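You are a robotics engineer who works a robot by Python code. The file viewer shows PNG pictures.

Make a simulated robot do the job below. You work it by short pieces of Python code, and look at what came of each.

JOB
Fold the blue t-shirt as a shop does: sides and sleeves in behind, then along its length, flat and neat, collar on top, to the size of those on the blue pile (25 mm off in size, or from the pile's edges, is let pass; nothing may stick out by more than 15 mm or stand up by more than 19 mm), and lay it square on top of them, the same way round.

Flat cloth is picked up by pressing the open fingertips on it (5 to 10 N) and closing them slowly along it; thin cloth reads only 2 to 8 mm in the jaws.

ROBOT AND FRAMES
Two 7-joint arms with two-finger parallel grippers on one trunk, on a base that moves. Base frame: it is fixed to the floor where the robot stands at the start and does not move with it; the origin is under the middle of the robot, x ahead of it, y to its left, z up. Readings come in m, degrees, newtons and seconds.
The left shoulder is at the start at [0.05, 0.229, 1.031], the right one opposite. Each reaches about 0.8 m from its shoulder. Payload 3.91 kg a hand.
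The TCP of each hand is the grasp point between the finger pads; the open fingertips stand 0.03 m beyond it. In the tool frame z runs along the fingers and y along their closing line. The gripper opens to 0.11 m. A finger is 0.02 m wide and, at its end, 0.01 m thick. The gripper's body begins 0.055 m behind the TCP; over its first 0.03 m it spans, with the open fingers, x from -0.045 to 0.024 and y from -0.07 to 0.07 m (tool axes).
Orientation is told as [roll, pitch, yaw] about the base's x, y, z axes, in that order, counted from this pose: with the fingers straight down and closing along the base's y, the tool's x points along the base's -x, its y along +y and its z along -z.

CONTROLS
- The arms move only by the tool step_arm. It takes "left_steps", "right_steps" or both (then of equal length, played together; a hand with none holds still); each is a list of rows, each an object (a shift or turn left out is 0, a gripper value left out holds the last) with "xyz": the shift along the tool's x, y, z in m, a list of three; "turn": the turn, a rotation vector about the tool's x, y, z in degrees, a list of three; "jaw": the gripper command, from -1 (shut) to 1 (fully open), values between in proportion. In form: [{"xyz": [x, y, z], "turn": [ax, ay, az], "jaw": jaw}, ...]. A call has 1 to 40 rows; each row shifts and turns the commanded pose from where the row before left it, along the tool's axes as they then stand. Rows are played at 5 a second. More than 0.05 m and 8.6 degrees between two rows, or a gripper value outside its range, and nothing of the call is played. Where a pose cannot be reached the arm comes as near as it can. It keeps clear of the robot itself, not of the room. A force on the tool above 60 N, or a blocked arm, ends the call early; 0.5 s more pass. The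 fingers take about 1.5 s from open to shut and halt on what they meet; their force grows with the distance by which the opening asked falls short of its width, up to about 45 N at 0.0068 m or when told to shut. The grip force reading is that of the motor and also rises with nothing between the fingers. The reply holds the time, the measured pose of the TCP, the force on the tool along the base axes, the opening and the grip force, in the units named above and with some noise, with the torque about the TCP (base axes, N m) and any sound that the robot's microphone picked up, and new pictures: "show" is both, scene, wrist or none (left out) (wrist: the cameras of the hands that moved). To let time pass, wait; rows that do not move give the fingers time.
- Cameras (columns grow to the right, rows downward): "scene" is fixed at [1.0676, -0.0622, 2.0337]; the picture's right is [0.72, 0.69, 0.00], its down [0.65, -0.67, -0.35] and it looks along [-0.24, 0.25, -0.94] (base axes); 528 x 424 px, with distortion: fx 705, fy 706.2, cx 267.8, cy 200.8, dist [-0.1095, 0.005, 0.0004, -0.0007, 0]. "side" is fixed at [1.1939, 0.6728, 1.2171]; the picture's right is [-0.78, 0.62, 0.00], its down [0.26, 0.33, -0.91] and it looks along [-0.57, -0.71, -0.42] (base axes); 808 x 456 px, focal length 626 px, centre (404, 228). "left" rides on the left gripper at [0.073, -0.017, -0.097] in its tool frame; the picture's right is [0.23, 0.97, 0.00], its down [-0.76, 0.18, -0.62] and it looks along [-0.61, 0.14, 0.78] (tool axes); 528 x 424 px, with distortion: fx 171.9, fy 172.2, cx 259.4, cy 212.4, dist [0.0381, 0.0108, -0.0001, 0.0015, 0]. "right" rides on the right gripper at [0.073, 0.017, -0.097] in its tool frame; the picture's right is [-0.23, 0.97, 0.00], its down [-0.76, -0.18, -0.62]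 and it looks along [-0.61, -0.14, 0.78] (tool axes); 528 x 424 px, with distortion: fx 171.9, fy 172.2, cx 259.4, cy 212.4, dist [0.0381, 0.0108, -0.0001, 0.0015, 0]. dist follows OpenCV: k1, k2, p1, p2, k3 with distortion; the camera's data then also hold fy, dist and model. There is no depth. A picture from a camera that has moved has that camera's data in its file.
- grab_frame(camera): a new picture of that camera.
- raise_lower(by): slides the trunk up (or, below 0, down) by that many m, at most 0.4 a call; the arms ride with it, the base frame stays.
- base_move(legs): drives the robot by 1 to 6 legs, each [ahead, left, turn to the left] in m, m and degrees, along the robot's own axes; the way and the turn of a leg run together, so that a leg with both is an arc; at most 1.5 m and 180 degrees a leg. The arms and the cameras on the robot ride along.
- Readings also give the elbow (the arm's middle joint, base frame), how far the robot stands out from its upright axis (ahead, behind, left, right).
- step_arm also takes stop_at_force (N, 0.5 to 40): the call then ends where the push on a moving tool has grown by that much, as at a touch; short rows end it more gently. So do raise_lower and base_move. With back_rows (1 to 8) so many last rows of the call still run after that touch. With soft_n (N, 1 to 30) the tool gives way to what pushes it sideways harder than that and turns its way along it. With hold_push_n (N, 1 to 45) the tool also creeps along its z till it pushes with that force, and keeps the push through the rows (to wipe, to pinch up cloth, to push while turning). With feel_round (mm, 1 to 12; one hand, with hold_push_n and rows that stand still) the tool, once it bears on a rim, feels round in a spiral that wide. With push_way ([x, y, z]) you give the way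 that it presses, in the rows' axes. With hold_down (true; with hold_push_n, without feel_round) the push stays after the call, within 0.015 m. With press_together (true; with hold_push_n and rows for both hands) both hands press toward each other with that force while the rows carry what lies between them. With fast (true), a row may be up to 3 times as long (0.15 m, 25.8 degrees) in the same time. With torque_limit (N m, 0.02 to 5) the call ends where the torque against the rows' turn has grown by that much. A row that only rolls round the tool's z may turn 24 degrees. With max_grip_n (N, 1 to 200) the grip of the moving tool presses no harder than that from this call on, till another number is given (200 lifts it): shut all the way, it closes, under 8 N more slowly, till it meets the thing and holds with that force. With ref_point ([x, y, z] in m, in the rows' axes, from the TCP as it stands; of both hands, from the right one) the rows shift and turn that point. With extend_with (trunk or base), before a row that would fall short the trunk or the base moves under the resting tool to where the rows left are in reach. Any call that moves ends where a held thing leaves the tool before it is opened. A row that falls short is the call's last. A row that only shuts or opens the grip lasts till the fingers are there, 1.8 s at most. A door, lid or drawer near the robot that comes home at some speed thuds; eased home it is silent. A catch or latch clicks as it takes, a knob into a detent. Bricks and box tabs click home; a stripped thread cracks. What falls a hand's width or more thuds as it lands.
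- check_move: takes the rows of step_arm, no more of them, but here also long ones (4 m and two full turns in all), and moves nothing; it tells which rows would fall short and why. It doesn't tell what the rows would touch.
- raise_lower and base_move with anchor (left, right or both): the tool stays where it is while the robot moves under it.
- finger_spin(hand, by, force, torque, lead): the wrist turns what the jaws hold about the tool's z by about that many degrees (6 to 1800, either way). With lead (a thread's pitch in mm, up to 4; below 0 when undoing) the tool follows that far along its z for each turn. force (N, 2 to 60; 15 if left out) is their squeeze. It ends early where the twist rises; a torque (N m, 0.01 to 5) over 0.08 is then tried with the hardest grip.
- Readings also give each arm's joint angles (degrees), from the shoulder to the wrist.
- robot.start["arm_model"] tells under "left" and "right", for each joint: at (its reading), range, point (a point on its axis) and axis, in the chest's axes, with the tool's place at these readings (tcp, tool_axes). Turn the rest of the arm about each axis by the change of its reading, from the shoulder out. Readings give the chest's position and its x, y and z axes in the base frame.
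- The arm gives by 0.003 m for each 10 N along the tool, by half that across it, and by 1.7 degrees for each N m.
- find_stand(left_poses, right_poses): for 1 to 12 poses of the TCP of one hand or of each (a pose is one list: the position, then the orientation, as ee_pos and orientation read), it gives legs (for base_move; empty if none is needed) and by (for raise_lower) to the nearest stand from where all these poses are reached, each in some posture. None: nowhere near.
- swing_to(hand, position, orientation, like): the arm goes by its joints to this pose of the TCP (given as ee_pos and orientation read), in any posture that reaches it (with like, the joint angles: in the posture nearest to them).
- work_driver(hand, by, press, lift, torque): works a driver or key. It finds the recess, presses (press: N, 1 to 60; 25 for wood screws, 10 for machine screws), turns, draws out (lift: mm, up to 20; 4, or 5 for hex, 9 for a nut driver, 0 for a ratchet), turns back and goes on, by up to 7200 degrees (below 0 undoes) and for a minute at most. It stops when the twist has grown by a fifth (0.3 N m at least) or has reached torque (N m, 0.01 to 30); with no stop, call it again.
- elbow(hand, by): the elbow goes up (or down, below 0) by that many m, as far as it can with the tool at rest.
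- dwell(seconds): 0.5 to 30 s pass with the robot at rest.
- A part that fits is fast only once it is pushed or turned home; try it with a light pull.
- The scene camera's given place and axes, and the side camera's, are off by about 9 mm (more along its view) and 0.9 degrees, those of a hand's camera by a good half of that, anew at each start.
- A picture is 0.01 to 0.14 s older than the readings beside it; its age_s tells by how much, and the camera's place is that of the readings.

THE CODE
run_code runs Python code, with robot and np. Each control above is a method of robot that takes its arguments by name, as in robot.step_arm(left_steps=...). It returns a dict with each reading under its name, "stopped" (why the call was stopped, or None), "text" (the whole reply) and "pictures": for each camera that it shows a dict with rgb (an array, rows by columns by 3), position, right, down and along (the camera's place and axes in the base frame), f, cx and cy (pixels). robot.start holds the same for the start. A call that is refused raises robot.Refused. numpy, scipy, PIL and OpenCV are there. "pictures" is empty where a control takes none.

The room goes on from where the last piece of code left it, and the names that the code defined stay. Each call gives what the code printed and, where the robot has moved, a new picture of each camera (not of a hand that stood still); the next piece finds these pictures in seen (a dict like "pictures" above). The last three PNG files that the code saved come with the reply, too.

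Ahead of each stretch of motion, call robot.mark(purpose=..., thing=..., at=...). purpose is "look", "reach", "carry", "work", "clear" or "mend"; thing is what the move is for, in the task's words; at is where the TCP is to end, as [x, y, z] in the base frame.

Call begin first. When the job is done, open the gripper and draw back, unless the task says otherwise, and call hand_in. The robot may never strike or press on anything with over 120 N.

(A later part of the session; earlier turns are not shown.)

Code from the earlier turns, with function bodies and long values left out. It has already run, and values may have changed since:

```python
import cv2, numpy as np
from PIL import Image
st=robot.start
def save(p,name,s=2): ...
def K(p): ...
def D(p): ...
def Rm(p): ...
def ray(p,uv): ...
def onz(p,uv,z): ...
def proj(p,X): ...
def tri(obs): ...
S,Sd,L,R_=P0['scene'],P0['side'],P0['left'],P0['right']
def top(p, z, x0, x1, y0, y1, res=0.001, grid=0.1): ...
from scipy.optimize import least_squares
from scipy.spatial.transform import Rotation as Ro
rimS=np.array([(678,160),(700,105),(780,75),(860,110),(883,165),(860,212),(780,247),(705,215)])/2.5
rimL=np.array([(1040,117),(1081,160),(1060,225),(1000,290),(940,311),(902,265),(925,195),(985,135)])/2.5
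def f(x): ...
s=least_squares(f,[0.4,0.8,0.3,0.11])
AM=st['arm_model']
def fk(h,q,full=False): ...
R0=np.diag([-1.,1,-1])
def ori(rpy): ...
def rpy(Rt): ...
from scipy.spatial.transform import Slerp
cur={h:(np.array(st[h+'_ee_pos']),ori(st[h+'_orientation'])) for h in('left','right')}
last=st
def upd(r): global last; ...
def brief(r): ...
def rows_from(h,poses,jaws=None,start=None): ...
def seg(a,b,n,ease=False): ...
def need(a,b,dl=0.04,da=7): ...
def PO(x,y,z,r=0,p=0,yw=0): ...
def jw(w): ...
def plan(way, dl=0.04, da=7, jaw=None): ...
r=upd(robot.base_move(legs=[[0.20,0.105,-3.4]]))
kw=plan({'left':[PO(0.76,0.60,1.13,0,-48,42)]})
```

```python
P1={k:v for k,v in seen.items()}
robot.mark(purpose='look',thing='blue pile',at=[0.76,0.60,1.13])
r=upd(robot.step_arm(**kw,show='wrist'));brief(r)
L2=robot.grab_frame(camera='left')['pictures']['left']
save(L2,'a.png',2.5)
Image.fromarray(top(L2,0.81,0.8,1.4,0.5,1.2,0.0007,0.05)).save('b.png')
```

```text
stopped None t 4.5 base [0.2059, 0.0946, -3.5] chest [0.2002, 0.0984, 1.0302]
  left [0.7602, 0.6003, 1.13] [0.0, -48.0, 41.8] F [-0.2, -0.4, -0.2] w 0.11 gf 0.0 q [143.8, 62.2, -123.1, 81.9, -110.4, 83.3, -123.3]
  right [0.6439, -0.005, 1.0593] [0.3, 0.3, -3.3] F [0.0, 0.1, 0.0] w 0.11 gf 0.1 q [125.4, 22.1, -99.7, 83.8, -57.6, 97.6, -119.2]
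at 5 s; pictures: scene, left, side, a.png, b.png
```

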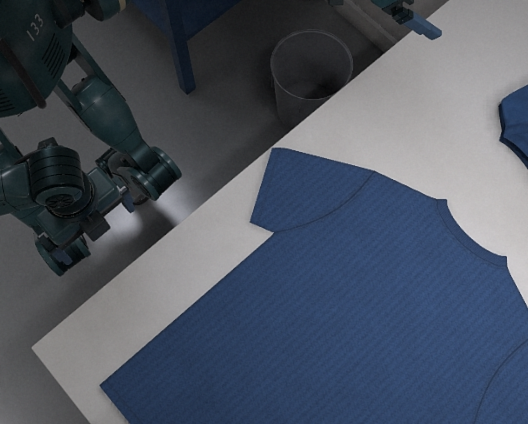

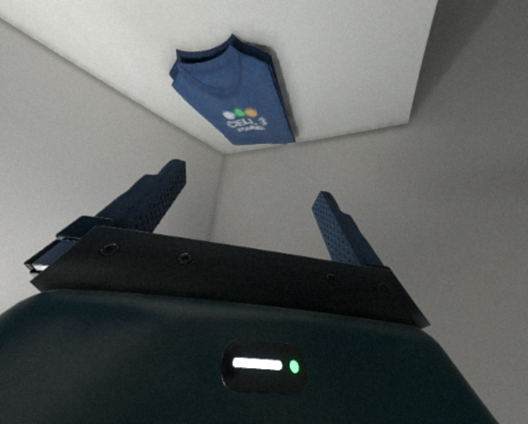

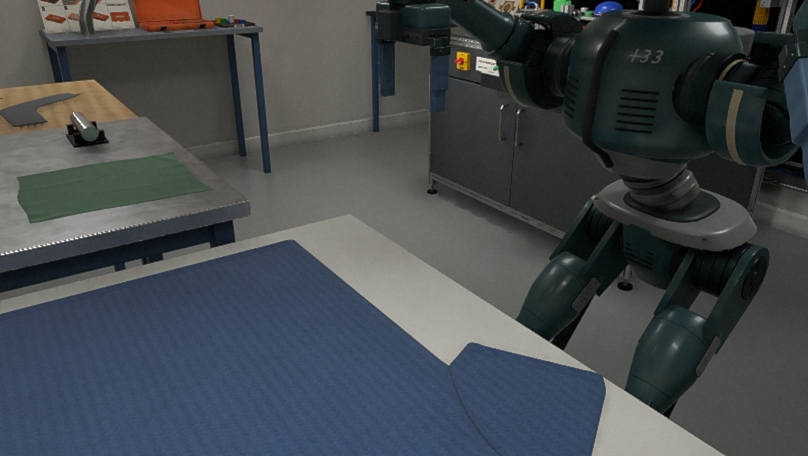

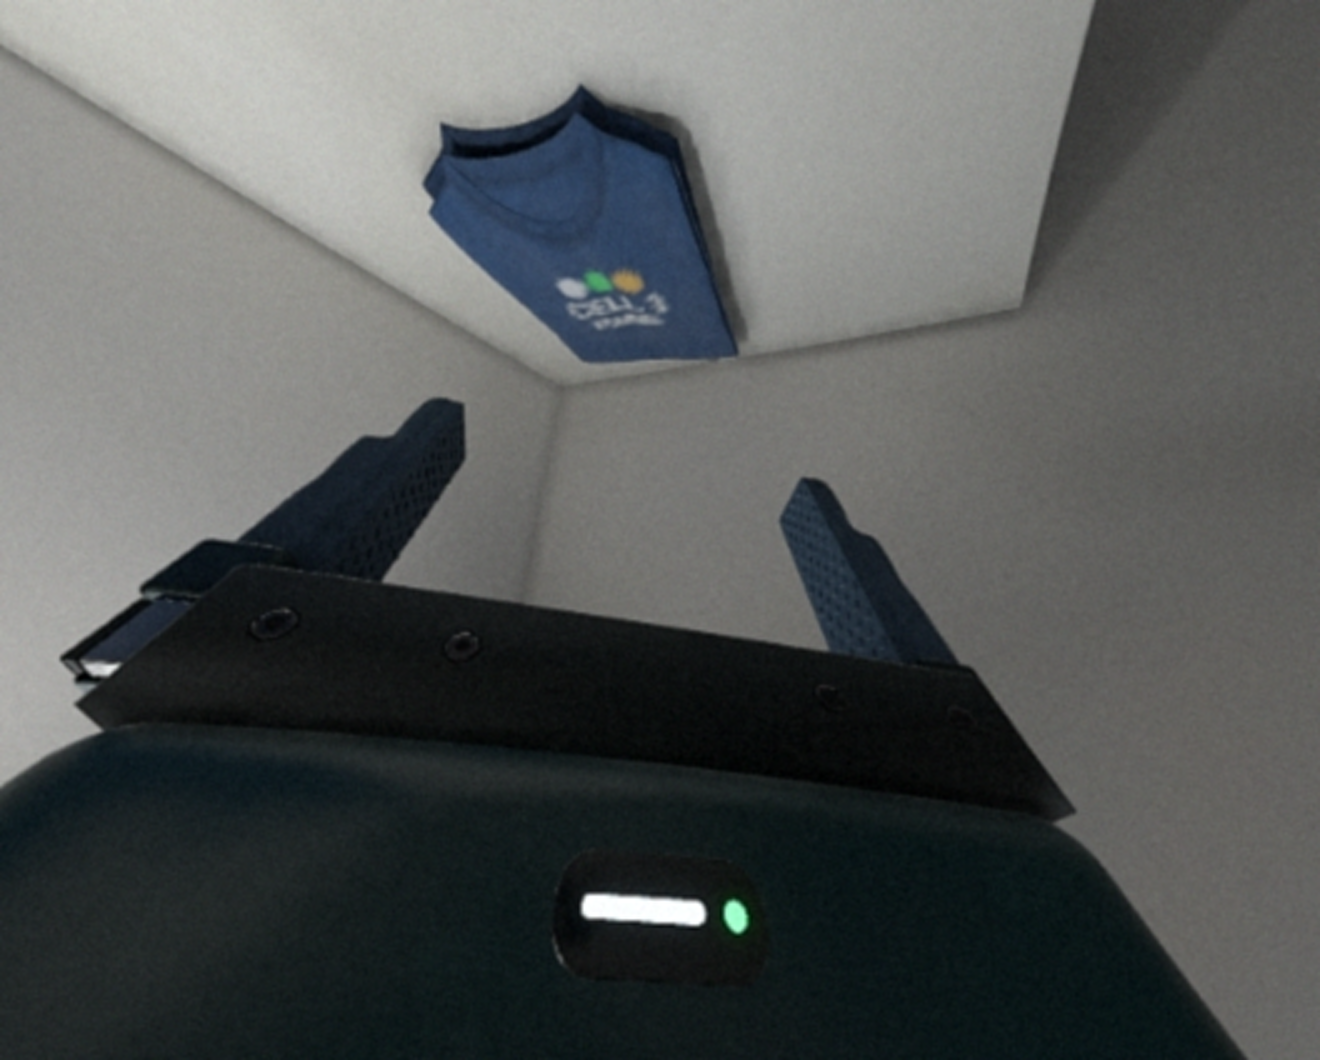

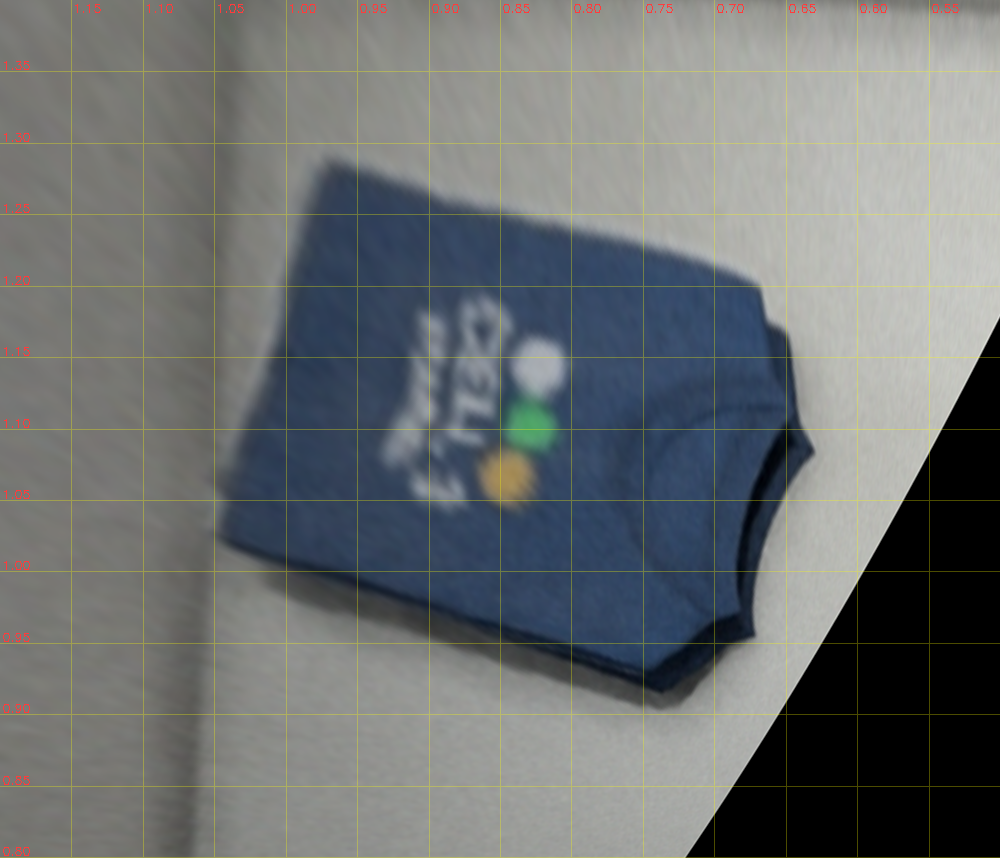

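```python
def grab(c,n=4):
    ps=[robot.grab_frame(camera=c)['pictures'][c] for _ in range(n)]
    p=dict(ps[-1]);p['rgb']=np.mean([q['rgb'].astype(float) for q in ps],0).round().astype(np.uint8);return p
def crop(p,u0,v0,u1,v1,s=8,gam=1.0,step=10):
    im=np.asarray(p['rgb'])[v0:v1,u0:u1].astype(float)/255
    im=(im**gam*255).astype(np.uint8)
    im=cv2.resize(im,None,fx=s,fy=s,interpolation=cv2.INTER_CUBIC)
    for u in range((u0//step+1)*step,u1,step):
        x=int((u-u0+0.5)*s);cv2.line(im,(x,0),(x,8),(255,0,0),1);cv2.putText(im,str(u),(x-12,20),0,0.4,(255,0,0),1)
    for v in range((v0//step+1)*step,v1,step):
        y=int((v-v0+0.5)*s);cv2.line(im,(0,y),(8,y),(255,0,0),1);cv2.putText(im,str(v),(10,y+4),0,0.4,(255,0,0),1)
    return Image.fromarray(im)
L2=grab('left',8);S2=grab('scene',8);R2=grab('right',8);Sd2=grab('side',4)
crop(L2,160,25,310,155,8,0.6).save('a.png')
crop(S2,478,75,528,175,10,0.6).save('b.png')
crop(P1['left'],350,210,490,310,8,0.6).save('c.png')
```

```text
at 5 s; pictures: a.png, b.png, c.png
```

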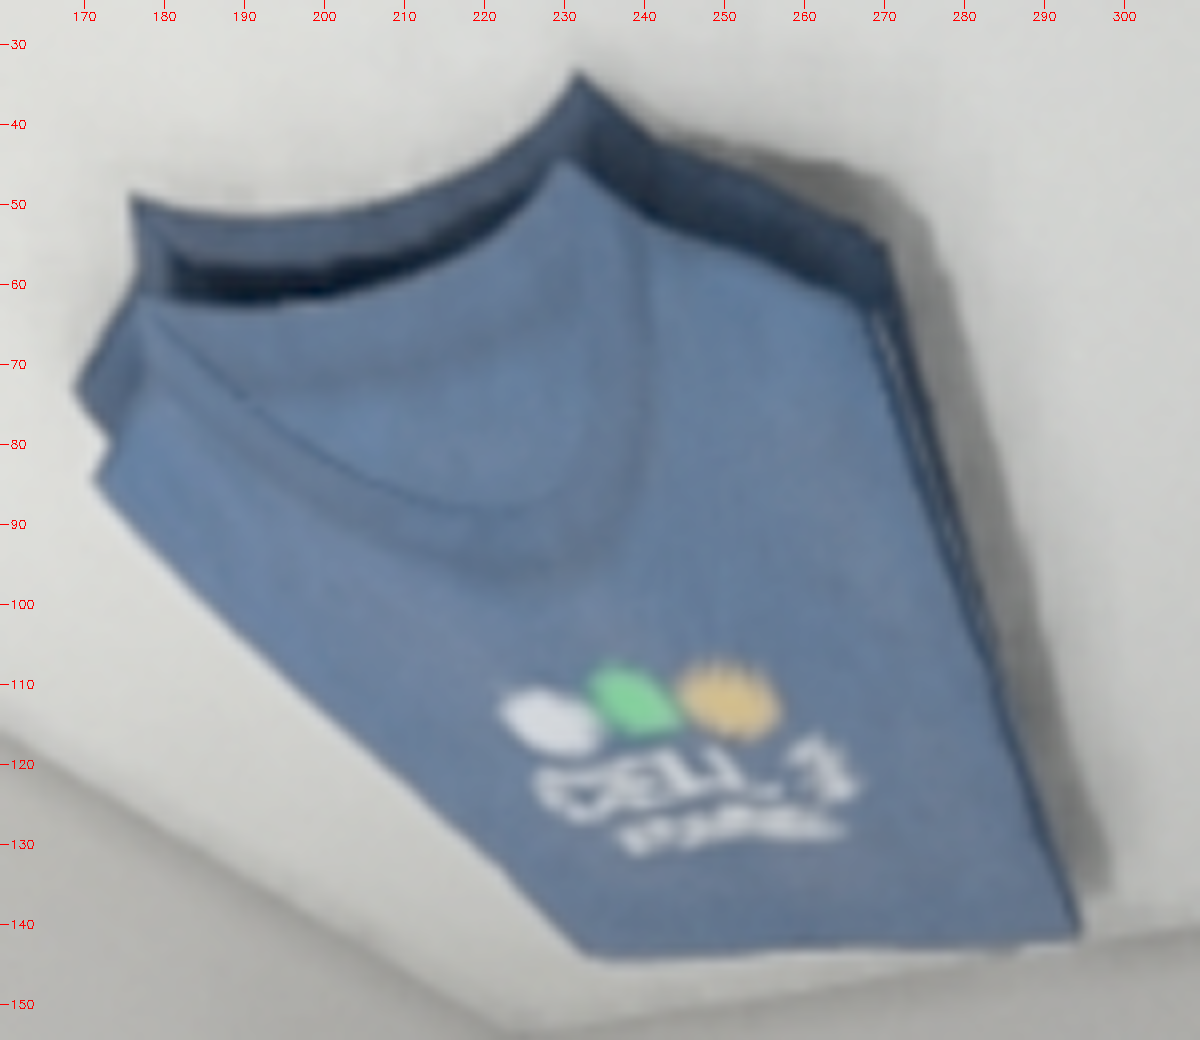

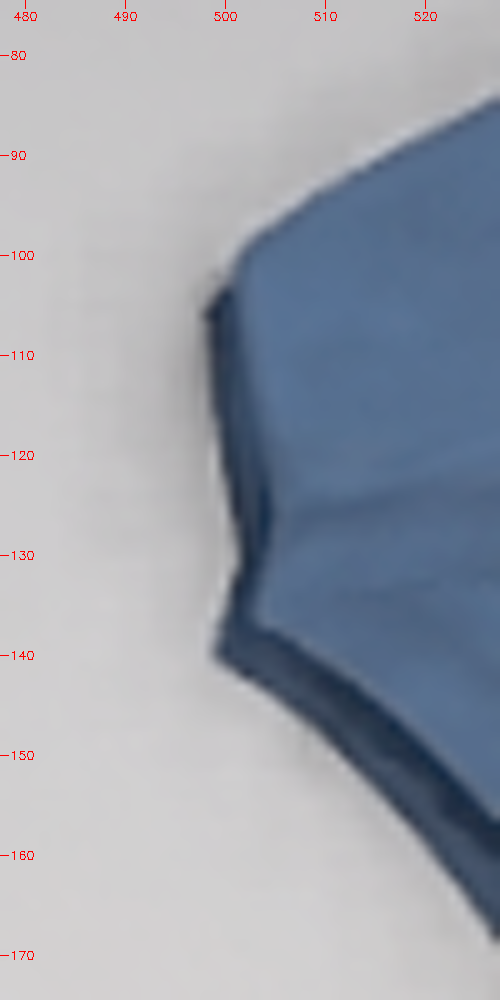

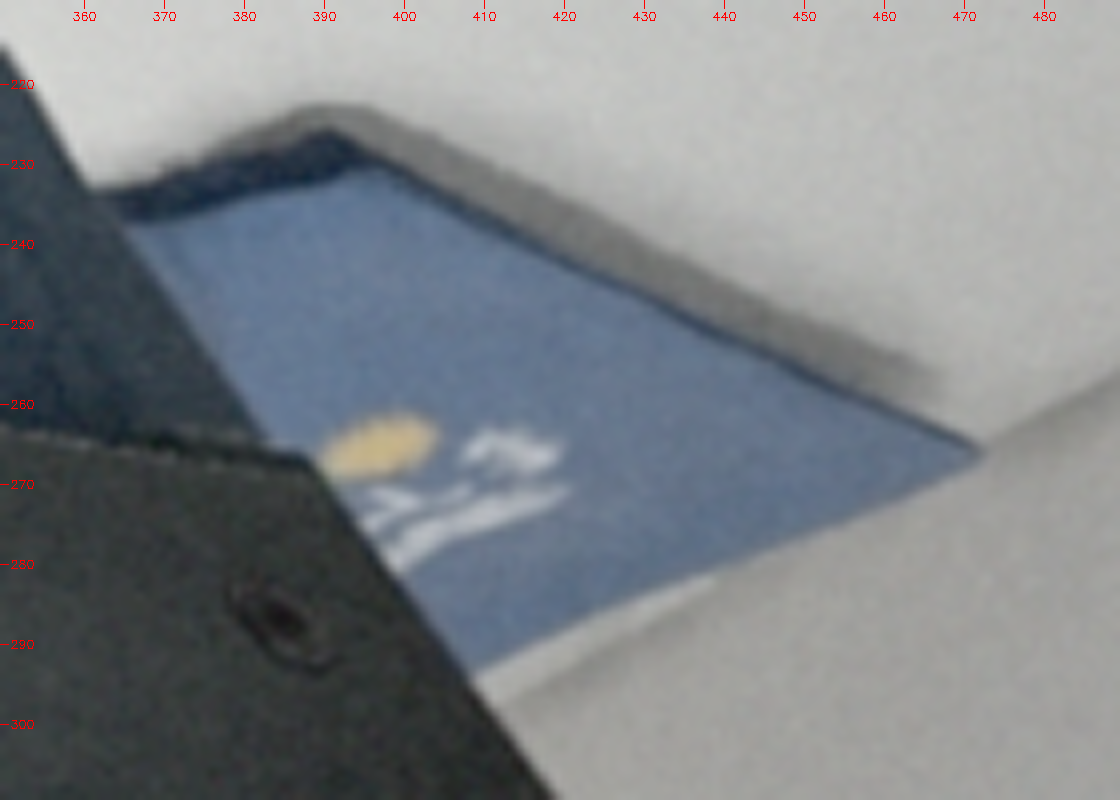

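```python
views={'S':(S2,'scene'),'Sd':(Sd2,'side'),'L0':(L,'left'),'L1':(P1['left'],'left'),'L2':(L2,'left'),'R0':(R_,'right'),'R2':(R2,'right')}
obs={'tc':{'S':(32,347.5),'Sd':(351,214),'R0':(223.2,204),'R2':(160,141.5)},
'hem':{'S':(100,385),'Sd':(293,239.5),'L0':(30,181),'R0':(251.5,237.5),'R2':(209,192.5)},
'low':{'S':(250,222),'Sd':(471,342.5),'L0':(217.3,207.3),'L1':(189.5,109.5),'R2':(383,134)},
'pit':{'S':(274,232),'Sd':(449,365),'L0':(221,221),'L1':(200,139.5),'R2':(387,155)},
'tip':{'S':(272.5,148.5),'Sd':(603,376),'L0':(276,194.3),'R0':(476,172.3),'L1':(274.5,73),'R2':(507,44.5)},
'colA':{'S':(446.5,199.5),'L1':(302,226.5),'R2':(511.5,194),'R0':(483,252.5)},
'colB':{'S':(506.5,256.5),'R2':(475.5,238.5)},
'tl':{'L0':(521,256),'L2':(409,122.5)}}
tiles=[]
for k,o in obs.items():
    row=[]
    for v,uv in o.items():
        im=views[v][0]['rgb'];s=8
        M=np.array([[s,0,96-s*uv[0]],[0,s,96-s*uv[1]]],float)
        t=cv2.warpAffine(im,M,(192,192),flags=cv2.INTER_CUBIC);cv2.drawMarker(t,(96,96),(255,0,0),0,10,1);cv2.putText(t,k+' '+v,(2,12),0,0.45,(255,255,0),1);row.append(t)
    while len(row)<6: row.append(np.zeros((192,192,3),np.uint8))
    tiles.append(np.hstack(row))
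Image.fromarray(np.vstack(tiles[:4])).save('a.png');Image.fromarray(np.vstack(tiles[4:])).save('b.png')
```

```text
at 5 s; pictures: a.png, b.png
```

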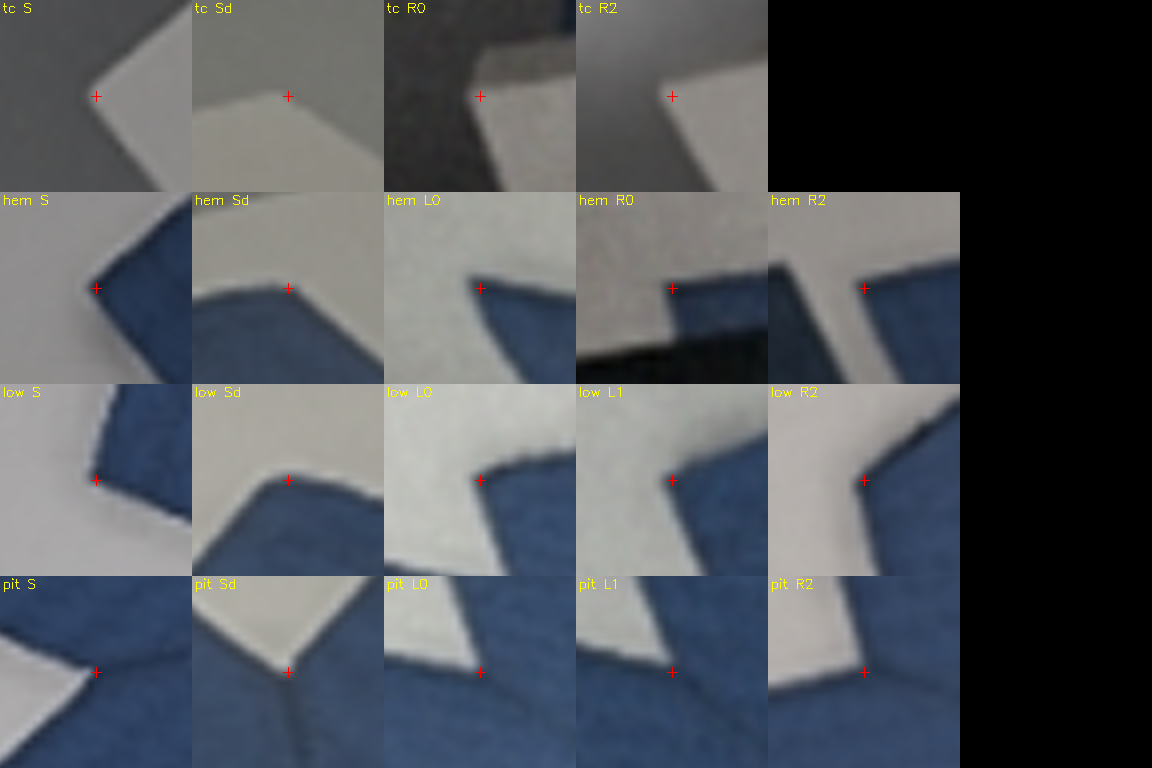

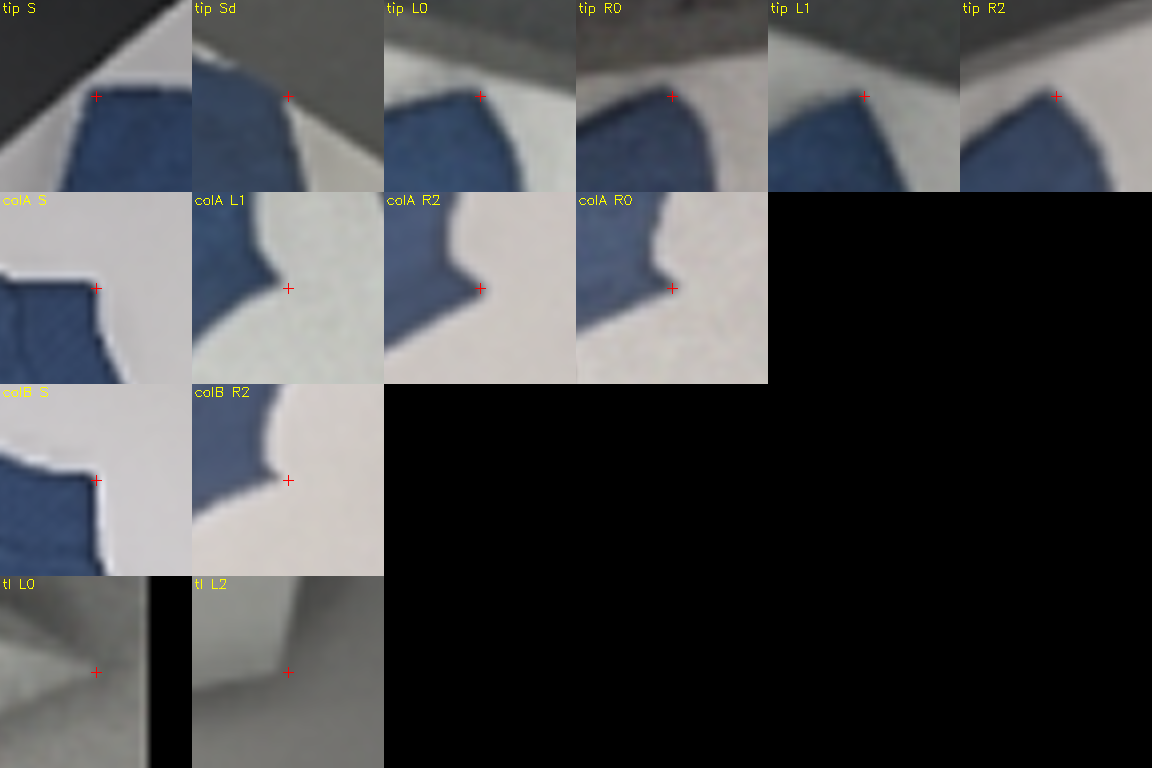

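```python
obs={'tc':{'S':(30.9,347.1),'Sd':(350,213.3),'R0':(221.8,203.6),'R2':(158.3,140.4)},
'hem':{'S':(99,384.9),'Sd':(292.5,239),'L0':(28.3,179.4),'R0':(250.6,237.2),'R2':(207.7,191.9)},
'low':{'S':(249.2,222),'Sd':(469.5,341.7),'L0':(216.4,206.6),'L1':(188.5,109.2),'R2':(381.7,134)},
'pit':{'S':(273.6,231.8),'Sd':(448.8,365.5),'L0':(221,220.9),'L1':(199.8,138.7),'R2':(386.8,154.3)},
'tip':{'S':(271.3,147.5),'L0':(275.7,193.3),'R0':(475.4,170.9),'L1':(274,71.9),'R2':(506.2,43.2)},
'colA':{'S':(446.6,198.6),'L1':(301.5,226),'R2':(512.3,194.2),'R0':(484,252.6)},
'colB':{'S':(506.6,255.7),'R2':(475,238.2)},
'tl':{'L0':(521.5,255.8),'L2':(407.8,122.6)},
'p_col':{'S':(502.6,136.3),'L2':(229.7,43.7)},
'p_colLow':{'S':(498.6,140),'L2':(231.6,32.8)},
'p_sh':{'S':(501.5,100),'L2':(267.3,62.7),'L1':(395.5,230.3)},
'p_shLow':{'S':(497.8,105.5),'L2':(270.5,54.8),'L1':(390.5,225.2)},
'p_f':{'L2':(294.5,141.5),'L1':(472.8,266.2)},
'p_or':{'L2':(250.6,112),'L1':(397,265.2)}}
cams=['scene','side','left','right'];CORR={c:np.zeros(6) for c in cams}
def fix(p,c,x=None):
    x=CORR[c] if x is None else x
    q=dict(p);M=Rm(p);q['position']=np.array(p['position'])+M.T@x[:3]
    M2=Ro.from_rotvec(x[3:]).as_matrix()@M;q['right'],q['down'],q['along']=M2;return q
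def bundle(extra=None):
    names=list(obs);vn=list(views)
    X0=np.array([tri([(views[v][0],uv) for v,uv in obs[k].items()])[0] for k in names])
    def f(x):
        C=x[:24].reshape(4,6);V=x[24:24+6*len(vn)].reshape(-1,6);X=x[24+6*len(vn):].reshape(-1,3);r=[]
        ps={v:fix(views[v][0],views[v][1],C[cams.index(views[v][1])]+V[i]) for i,v in enumerate(vn)}
        for k,Xk in zip(names,X):
            for v,uv in obs[k].items(): r+=list((proj(ps[v],Xk)[0]-uv)/(1.2 if v=='Sd' else 0.6))
        for i,c in enumerate(cams):
            s=1 if i<2 else 0.55
            r+=list(C[i,:3]/(np.array([0.005,0.005,0.009])*s))+list(C[i,3:]/np.radians(0.55*s))
        for i,v in enumerate(vn):
            s=0.05 if views[v][1] in('scene','side') else 1
            r+=list(V[i,:3]/(0.002*s))+list(V[i,3:]/np.radians(0.2*s))
        d=dict(zip(names,X))
        for k in ['low','pit','tip','colA','colB']: r.append((d[k][2]-d['hem'][2])/0.001)
        r.append((d['tc'][2]-d['tl'][2])/0.001);r.append((d['hem'][2]-d['tc'][2]-0.003)/0.002)
        r.append((d['p_f'][2]-d['p_sh'][2])/0.005);r.append((d['p_or'][2]-d['p_sh'][2])/0.005)
        if extra: r+=extra(d)
        return np.array(r)
    s=least_squares(f,np.r_[np.zeros(24+6*len(vn)),X0.ravel()],x_scale=0.01)
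    for i,c in enumerate(cams): CORR[c]=s.x[6*i:6*i+6];print(c,(CORR[c][:3]*1000).round(1),np.degrees(CORR[c][3:]).round(2))
    d=dict(zip(names,s.x[24+6*len(vn):].reshape(-1,3)))
    for k in d: print(k,d[k].round(4))
    print('cost',2*s.cost,len(s.fun)-len(s.x))
    V=s.x[24:24+6*len(vn)].reshape(-1,6)
    return d,{v:fix(views[v][0],views[v][1],CORR[views[v][1]]+V[i]) for i,v in enumerate(vn)}
PT,VW=bundle()
zp=PT['p_sh'][2]
pile={k:onz(VW['L2'],uv,zp) for k,uv in dict(colN=(229.7,43.7),colF=(176.5,61),shN=(267.3,62.7),shF=(171,84.5),fN=(294.5,141.5),fF=(232.5,144.3)).items()}
for k in pile: print(k,pile[k].round(4))
n=lambda a,b:np.linalg.norm(pile[a]-pile[b]).round(4)
print('collar',n('colN','colF'),'w',n('shN','shF'),n('fN','fF'),'side',n('shN','fN'),n('shF','fF'),'len',np.linalg.norm((pile['colN']+pile['colF']-pile['fN']-pile['fF'])/2),'shirt collar',np.linalg.norm(PT['colA']-PT['colB']))
```

```text
scene [-2.5  0.6 -1. ] [-0.49  0.13 -0.25]
side [ 1.6 -2.4 -2.2] [-0.58  0.38  0.11]
left [ 2.1 -0.8  1.7] [-0.1   0.02 -0.08]
right [-0.8  1.4 -0.4] [0.08 0.14 0.03]
tc [ 0.6181 -0.2188  0.7786]
hem [ 0.7577 -0.1762  0.7825]
low [0.7364 0.222  0.7828]
pit [0.784  0.239  0.7822]
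tip [0.6607 0.3619 0.7825]
colA [0.9769 0.5162 0.7825]
colB [1.1309 0.5065 0.7825]
tl [0.7083 1.1244 0.7787]
p_col [0.9771 0.6878 0.8001]
p_colLow [0.9748 0.6866 0.7816]
p_sh [0.9274 0.7483 0.8081]
p_shLow [0.9276 0.7501 0.7872]
p_f [1.0188 1.0453 0.8097]
p_or [1.0595 0.8431 0.8111]
cost 33.584619492817076 59
colN [0.97   0.6829 0.8081]
colF [1.1088 0.6453 0.8081]
shN [0.9276 0.748  0.8081]
shF [1.1954 0.6697 0.8081]
fN [1.0191 1.0455 0.8081]
fF [1.2857 0.9702 0.8081]
collar 0.1438 w 0.279 0.277 side 0.3112 0.3138 len 0.361866526635845 shirt collar 0.15422522575682204
at 5 s; pictures: none, as the robot has not moved
```

```python
ZT=0.779
U=np.array([np.sin(np.radians(3.62)),np.cos(np.radians(3.62)),0]);V=np.array([U[1],-U[0],0]);Z=np.array([0,0,1.])
gL=PT['tip']+V*0.036-U*0.004;gR=PT['hem']+V*0.031+U*0.025
gL[2]=gR[2]=ZT+0.03
print(gL,gR)
def PP(p,r=0,pt=0,yw=0): return (np.array(p,float),ori([r,pt,yw]))
for yl,yr in[(86.4,-93.6),(86.4,86.4)]:
    way={'left':[PP(gL+Z*0.06,0,0,yl),PP(gL,0,0,yl),PP(gL-V*0.12+Z*0.02,0,0,yl),PP(gL-V*0.22+Z*0.03,0,0,yl),PP(gL-V*0.05+Z*0.2,0,0,yl)],
     'right':[PP(gR+Z*0.06,0,0,yr),PP(gR,0,0,yr),PP(gR-V*0.12+Z*0.02,0,0,yr),PP(gR-V*0.22+Z*0.03,0,0,yr),PP(gR-V*0.15+Z*0.08,0,0,yr)]}
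    print(robot.check_move(**plan(way,0.15,25))['text'])
for d in [0,0.03,0.06,0.09]:
  for az in [(58,58),(40,55)]:
    a=np.array([0.29,0.957,0])
    pl=np.array([1.066,1.031,1.17])-a*d;pr=np.array([1.238,0.985,1.17])-a*d
    pl=pl-0.04*np.array([np.cos(np.radians(az[0])),np.sin(np.radians(az[0])),0]);pr=pr-0.04*np.array([np.cos(np.radians(az[1])),np.sin(np.radians(az[1])),0])
    print(d,az,robot.find_stand(left_poses=[list(pl)+[0,-88,az[0]]],right_poses=[list(pr)+[0,-88,az[1]]])['text'].replace('\n',' '))
```

```text
[0.69633244 0.3556216  0.809     ] [ 0.79022594 -0.15325308  0.809     ]
left hand would fall short: row 7 (row 7: joint 4 at its end (1 is at the shoulder); short by 0.009 m and 0.0 degrees; another posture of the arm reaches the last pose; with extend_with the robot looks for a place from which the rows are in reach)
left hand would fall short: row 7 (row 7: joint 4 at its end (1 is at the shoulder); short by 0.009 m and 0.0 degrees; another posture of the arm reaches the last pose; with extend_with the robot looks for a place from which the rows are in reach)
right hand would fall short: row 2, 3, 4, 5, 6, 7, 8, 9 (row 2: joint 7 at its end (1 is at the shoulder); short by 0.004 m and 1.0 degrees; another posture of the arm reaches the last pose; with extend_with the robot looks for a place from which the rows are in reach)
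0 (58, 58) legs: None by: None
0 (40, 55) legs: None by: None
0.03 (58, 58) legs: None by: None
0.03 (40, 55) legs: None by: None
0.06 (58, 58) legs: None by: None
0.06 (40, 55) legs: None by: None
0.09 (58, 58) legs: None by: None
0.09 (40, 55) legs: None by: None
at 5 s; pictures: scene, side
```

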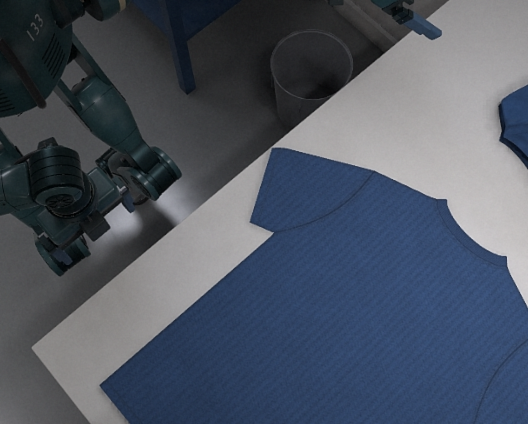

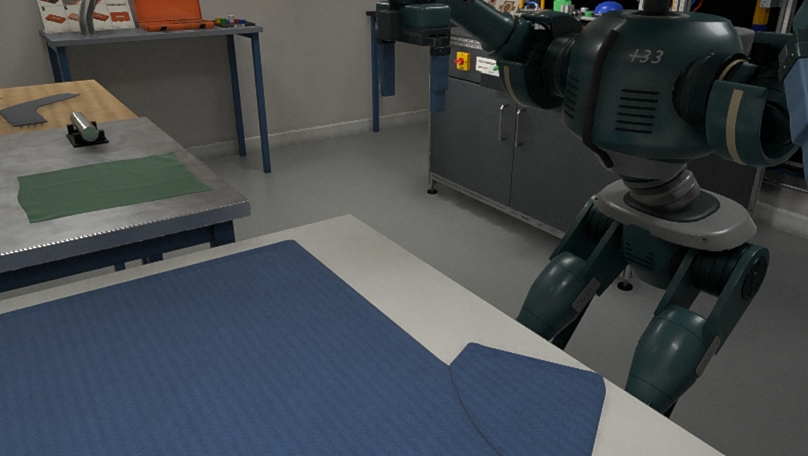

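```python
robot.mark(purpose='reach',thing='blue t-shirt, near sleeve and hem corner',at=[float(v) for v in gL+Z*0.035])
kw=plan({'left':[PP(gL+Z*0.035,0,0,86.4)],'right':[PP(gR+Z*0.035,0,0,-93.6)]},0.04,7,{'left':jw(0.05),'right':jw(0.042)})
r=upd(robot.step_arm(**kw));brief(r)
def G(c,n=3): return fix(grab(c,n),c)
La,Ra=G('left'),G('right')
def mark_pts(p,Xs,s=2.5):
    im=cv2.resize(p['rgb'],None,fx=s,fy=s,interpolation=cv2.INTER_CUBIC)
    for u in proj(p,np.array(Xs)): cv2.drawMarker(im,(int((u[0]+.5)*s),int((u[1]+.5)*s)),(255,0,0),0,12,1)
    return Image.fromarray(im)
zc=Z*(0.003-0.03)
mark_pts(La,[PT['tip'],gL+zc+V*0.025,gL+zc-V*0.025]).save('a.png');mark_pts(Ra,[PT['hem'],gR+zc+V*0.021,gR+zc-V*0.021]).save('b.png')
```

```text
stopped None t 7.7 base [0.2059, 0.0947, -3.5] chest [0.2001, 0.0984, 1.0302]
  left [0.6979, 0.3552, 0.8441] [0.3, -0.2, 86.8] F [-0.2, 0.1, 0.0] w 0.0497 gf 0.0 q [112.4, 51.4, -120.2, 96.7, -77.3, 76.8, -49.5]
  right [0.7904, -0.1535, 0.8444] [0.0, 0.1, -93.8] F [-0.1, -0.1, -0.3] w 0.0426 gf 0.0 q [104.2, 23.1, -120.5, 57.1, -65.0, 77.2, -62.2]
at 8 s; pictures: scene, right, left, side, a.png, b.png
```

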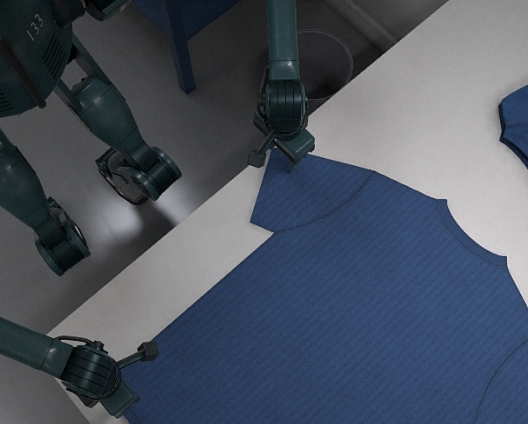

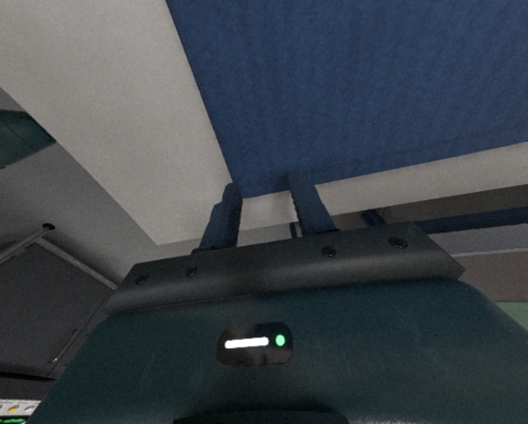

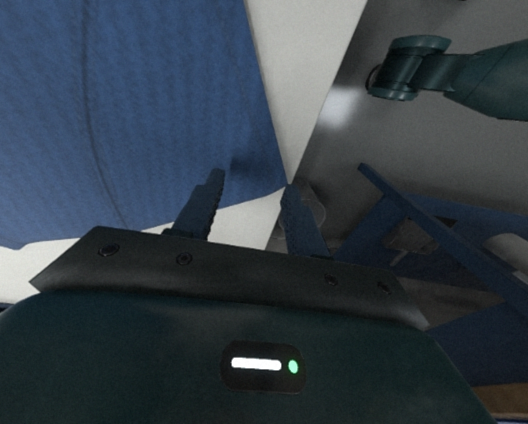

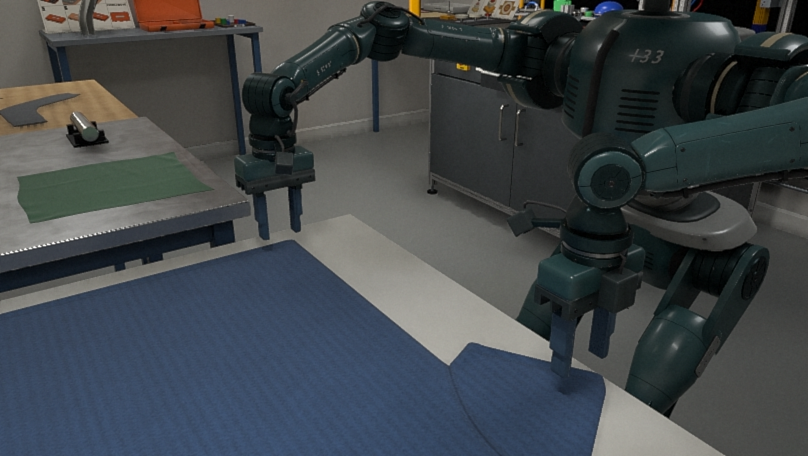

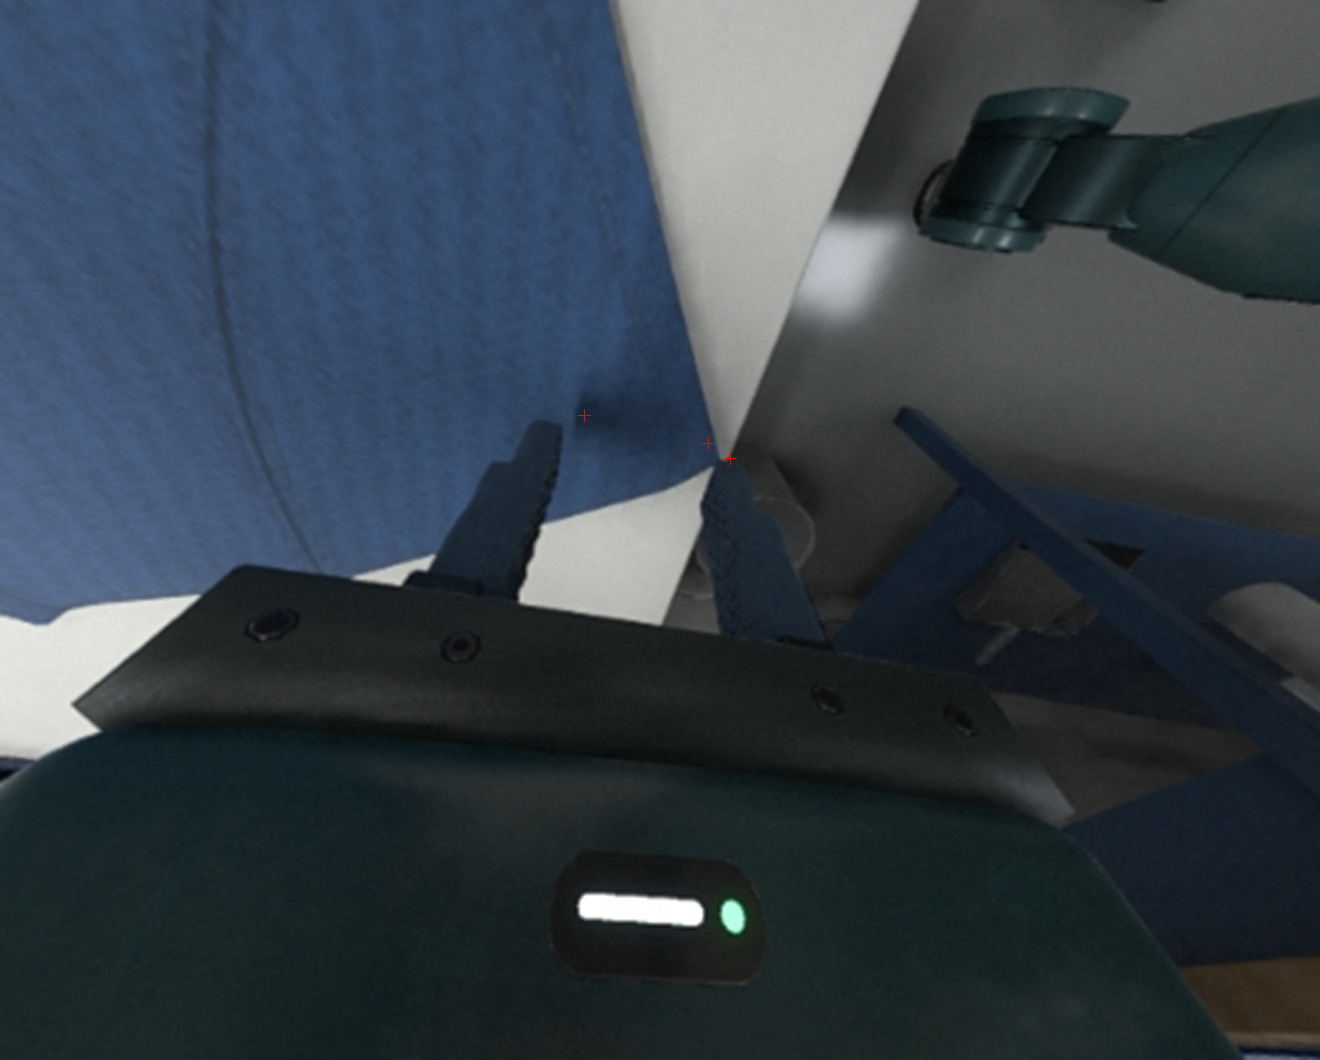

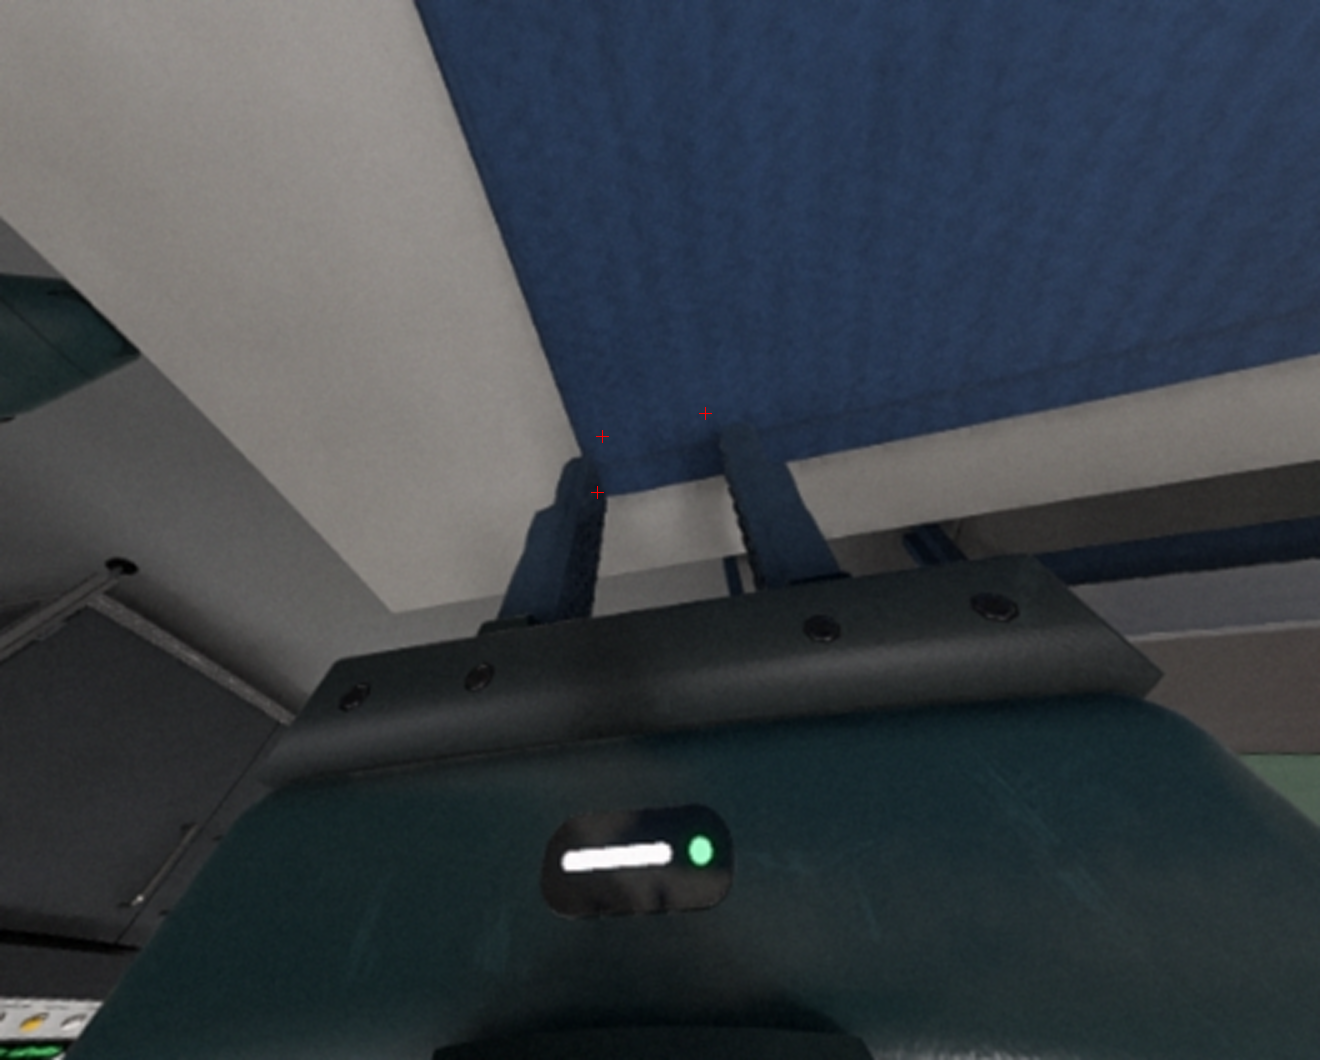

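```python
gL=gL+V*0.005;gR=gR+V*0.002
robot.mark(purpose='reach',thing='blue t-shirt, near sleeve and hem corner',at=[float(v) for v in gL])
kw=plan({'left':[PP(gL+Z*0.009,0,0,86.4)],'right':[PP(gR+Z*0.009,0,0,-93.6)]},0.013,7)
r=upd(robot.step_arm(**kw,stop_at_force=4));brief(r)
r=upd(robot.step_arm(left_steps=[{}]*6,right_steps=[{}]*6,hold_push_n=7));print(r['text'])
```

```text
stopped None t 9.1 base [0.2059, 0.0946, -3.5] chest [0.2002, 0.0985, 1.0302]
  left [0.701, 0.3551, 0.8179] [-0.1, 0.2, 86.3] F [0.1, -0.2, -0.1] w 0.0497 gf 0.0 q [109.1, 51.1, -120.6, 96.0, -79.3, 73.4, -50.0]
  right [0.7919, -0.1536, 0.8177] [0.0, 0.0, -93.8] F [0.0, 0.3, 0.0] w 0.0426 gf 0.1 q [101.3, 22.6, -120.7, 56.1, -65.9, 74.9, -62.5]
time: 10.5
left_ee_pos: [0.7009, 0.3551, 0.8146]
left_orientation: [-0.2, 0.2, 86.3]
left_wrist_force: [-0.3, 0.8, 7.5]
left_mean force: [-0.1, 0.43, 5.2]
left_moment: [0.0, 0.07, 0.0]
left_grip_width: 0.0497
left_finger_force: 0.6
left_joint angles: [108.6, 51.0, -120.6, 95.8, -79.5, 73.0, -50.0]
left_elbow: [0.4789, 0.5411, 1.087]
right_ee_pos: [0.792, -0.1535, 0.816]
right_orientation: [0.2, 0.1, -93.8]
right_wrist_force: [-0.8, -0.1, 6.7]
right_mean force: [-0.6, 0.02, 5.43]
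right_moment: [-0.04, 0.0, 0.0]
right_grip_width: 0.0424
right_finger_force: 0.1
right_joint angles: [101.0, 22.6, -120.6, 56.0, -66.1, 74.6, -62.4]
right_elbow: [0.5179, -0.255, 1.076]
left joints allow a turn about the tool's z of: [120.0, -220.0]
right joints allow a turn about the tool's z of: [240.0, -110.0]
trunk travel left (down, up): [-0.251, 0.252]
robot x, y, heading: [0.2059, 0.0946, -3.5]
stands out: [0.66, 0.3, 0.53, 0.4]
chest position: [0.1991, 0.0984, 1.0301]
chest axes: [[0.998, -0.0626, 0.0014], [0.0626, 0.998, 0.0001], [-0.0014, 0.0, 1.0]]
at 11 s; pictures: scene, right, left, side
```

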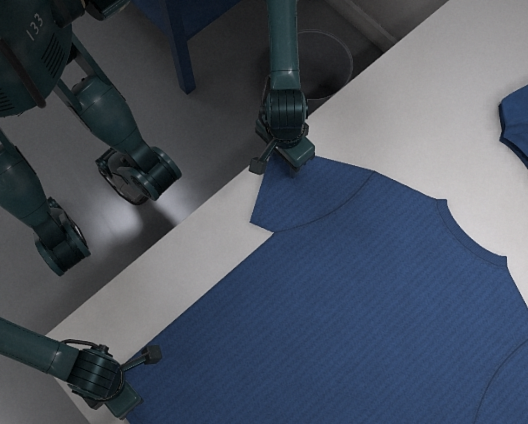

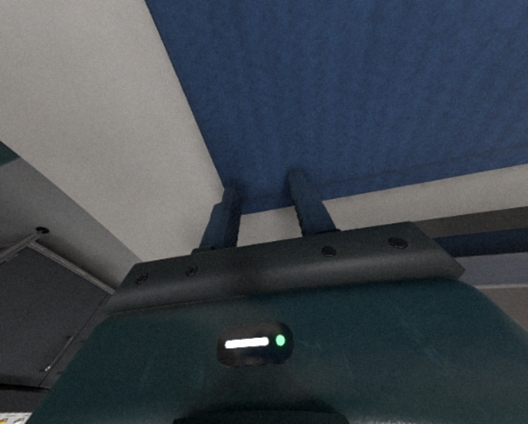

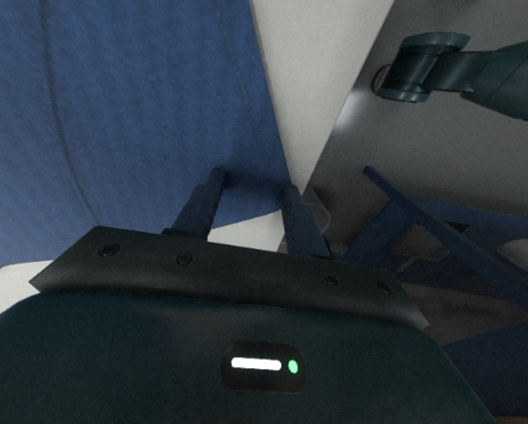

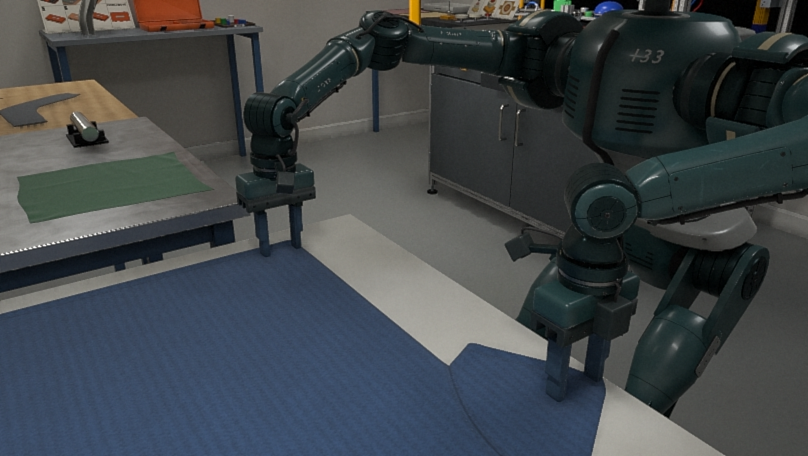

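```python
robot.mark(purpose='work',thing='blue t-shirt, pinch near side',at=[float(v) for v in cur['left'][0]])
def closing(w0,n=8): return [{'jaw':float(jw(w0*(1-i/n)))} for i in range(1,n+1)]+[{'jaw':-1.0}]
r=upd(robot.step_arm(left_steps=closing(0.05),right_steps=closing(0.042),hold_push_n=7));brief(r)
La,Ra,Sda=G('left'),G('right'),G('side')
crop(La,170,110,350,250,6,0.6).save('a.png');crop(Ra,170,110,350,250,6,0.6).save('b.png');crop(Sda,220,190,660,450,3,0.6,50).save('c.png')
```

```text
stopped None t 14.1 base [0.2059, 0.0946, -3.5] chest [0.1992, 0.0984, 1.0301]
  left [0.7014, 0.3546, 0.8146] [-0.3, 0.1, 86.3] F [-1.2, -0.4, 7.2] w 0.0029 gf 44.9 q [108.5, 50.9, -120.5, 95.8, -79.8, 73.0, -49.9]
  right [0.7923, -0.1525, 0.8162] [0.7, 0.1, -93.5] F [0.6, 0.4, 6.3] w 0.0038 gf 44.3 q [101.2, 22.8, -120.5, 56.6, -66.6, 74.1, -62.2]
at 14 s; pictures: scene, right, left, side, a.png, b.png, c.png
```

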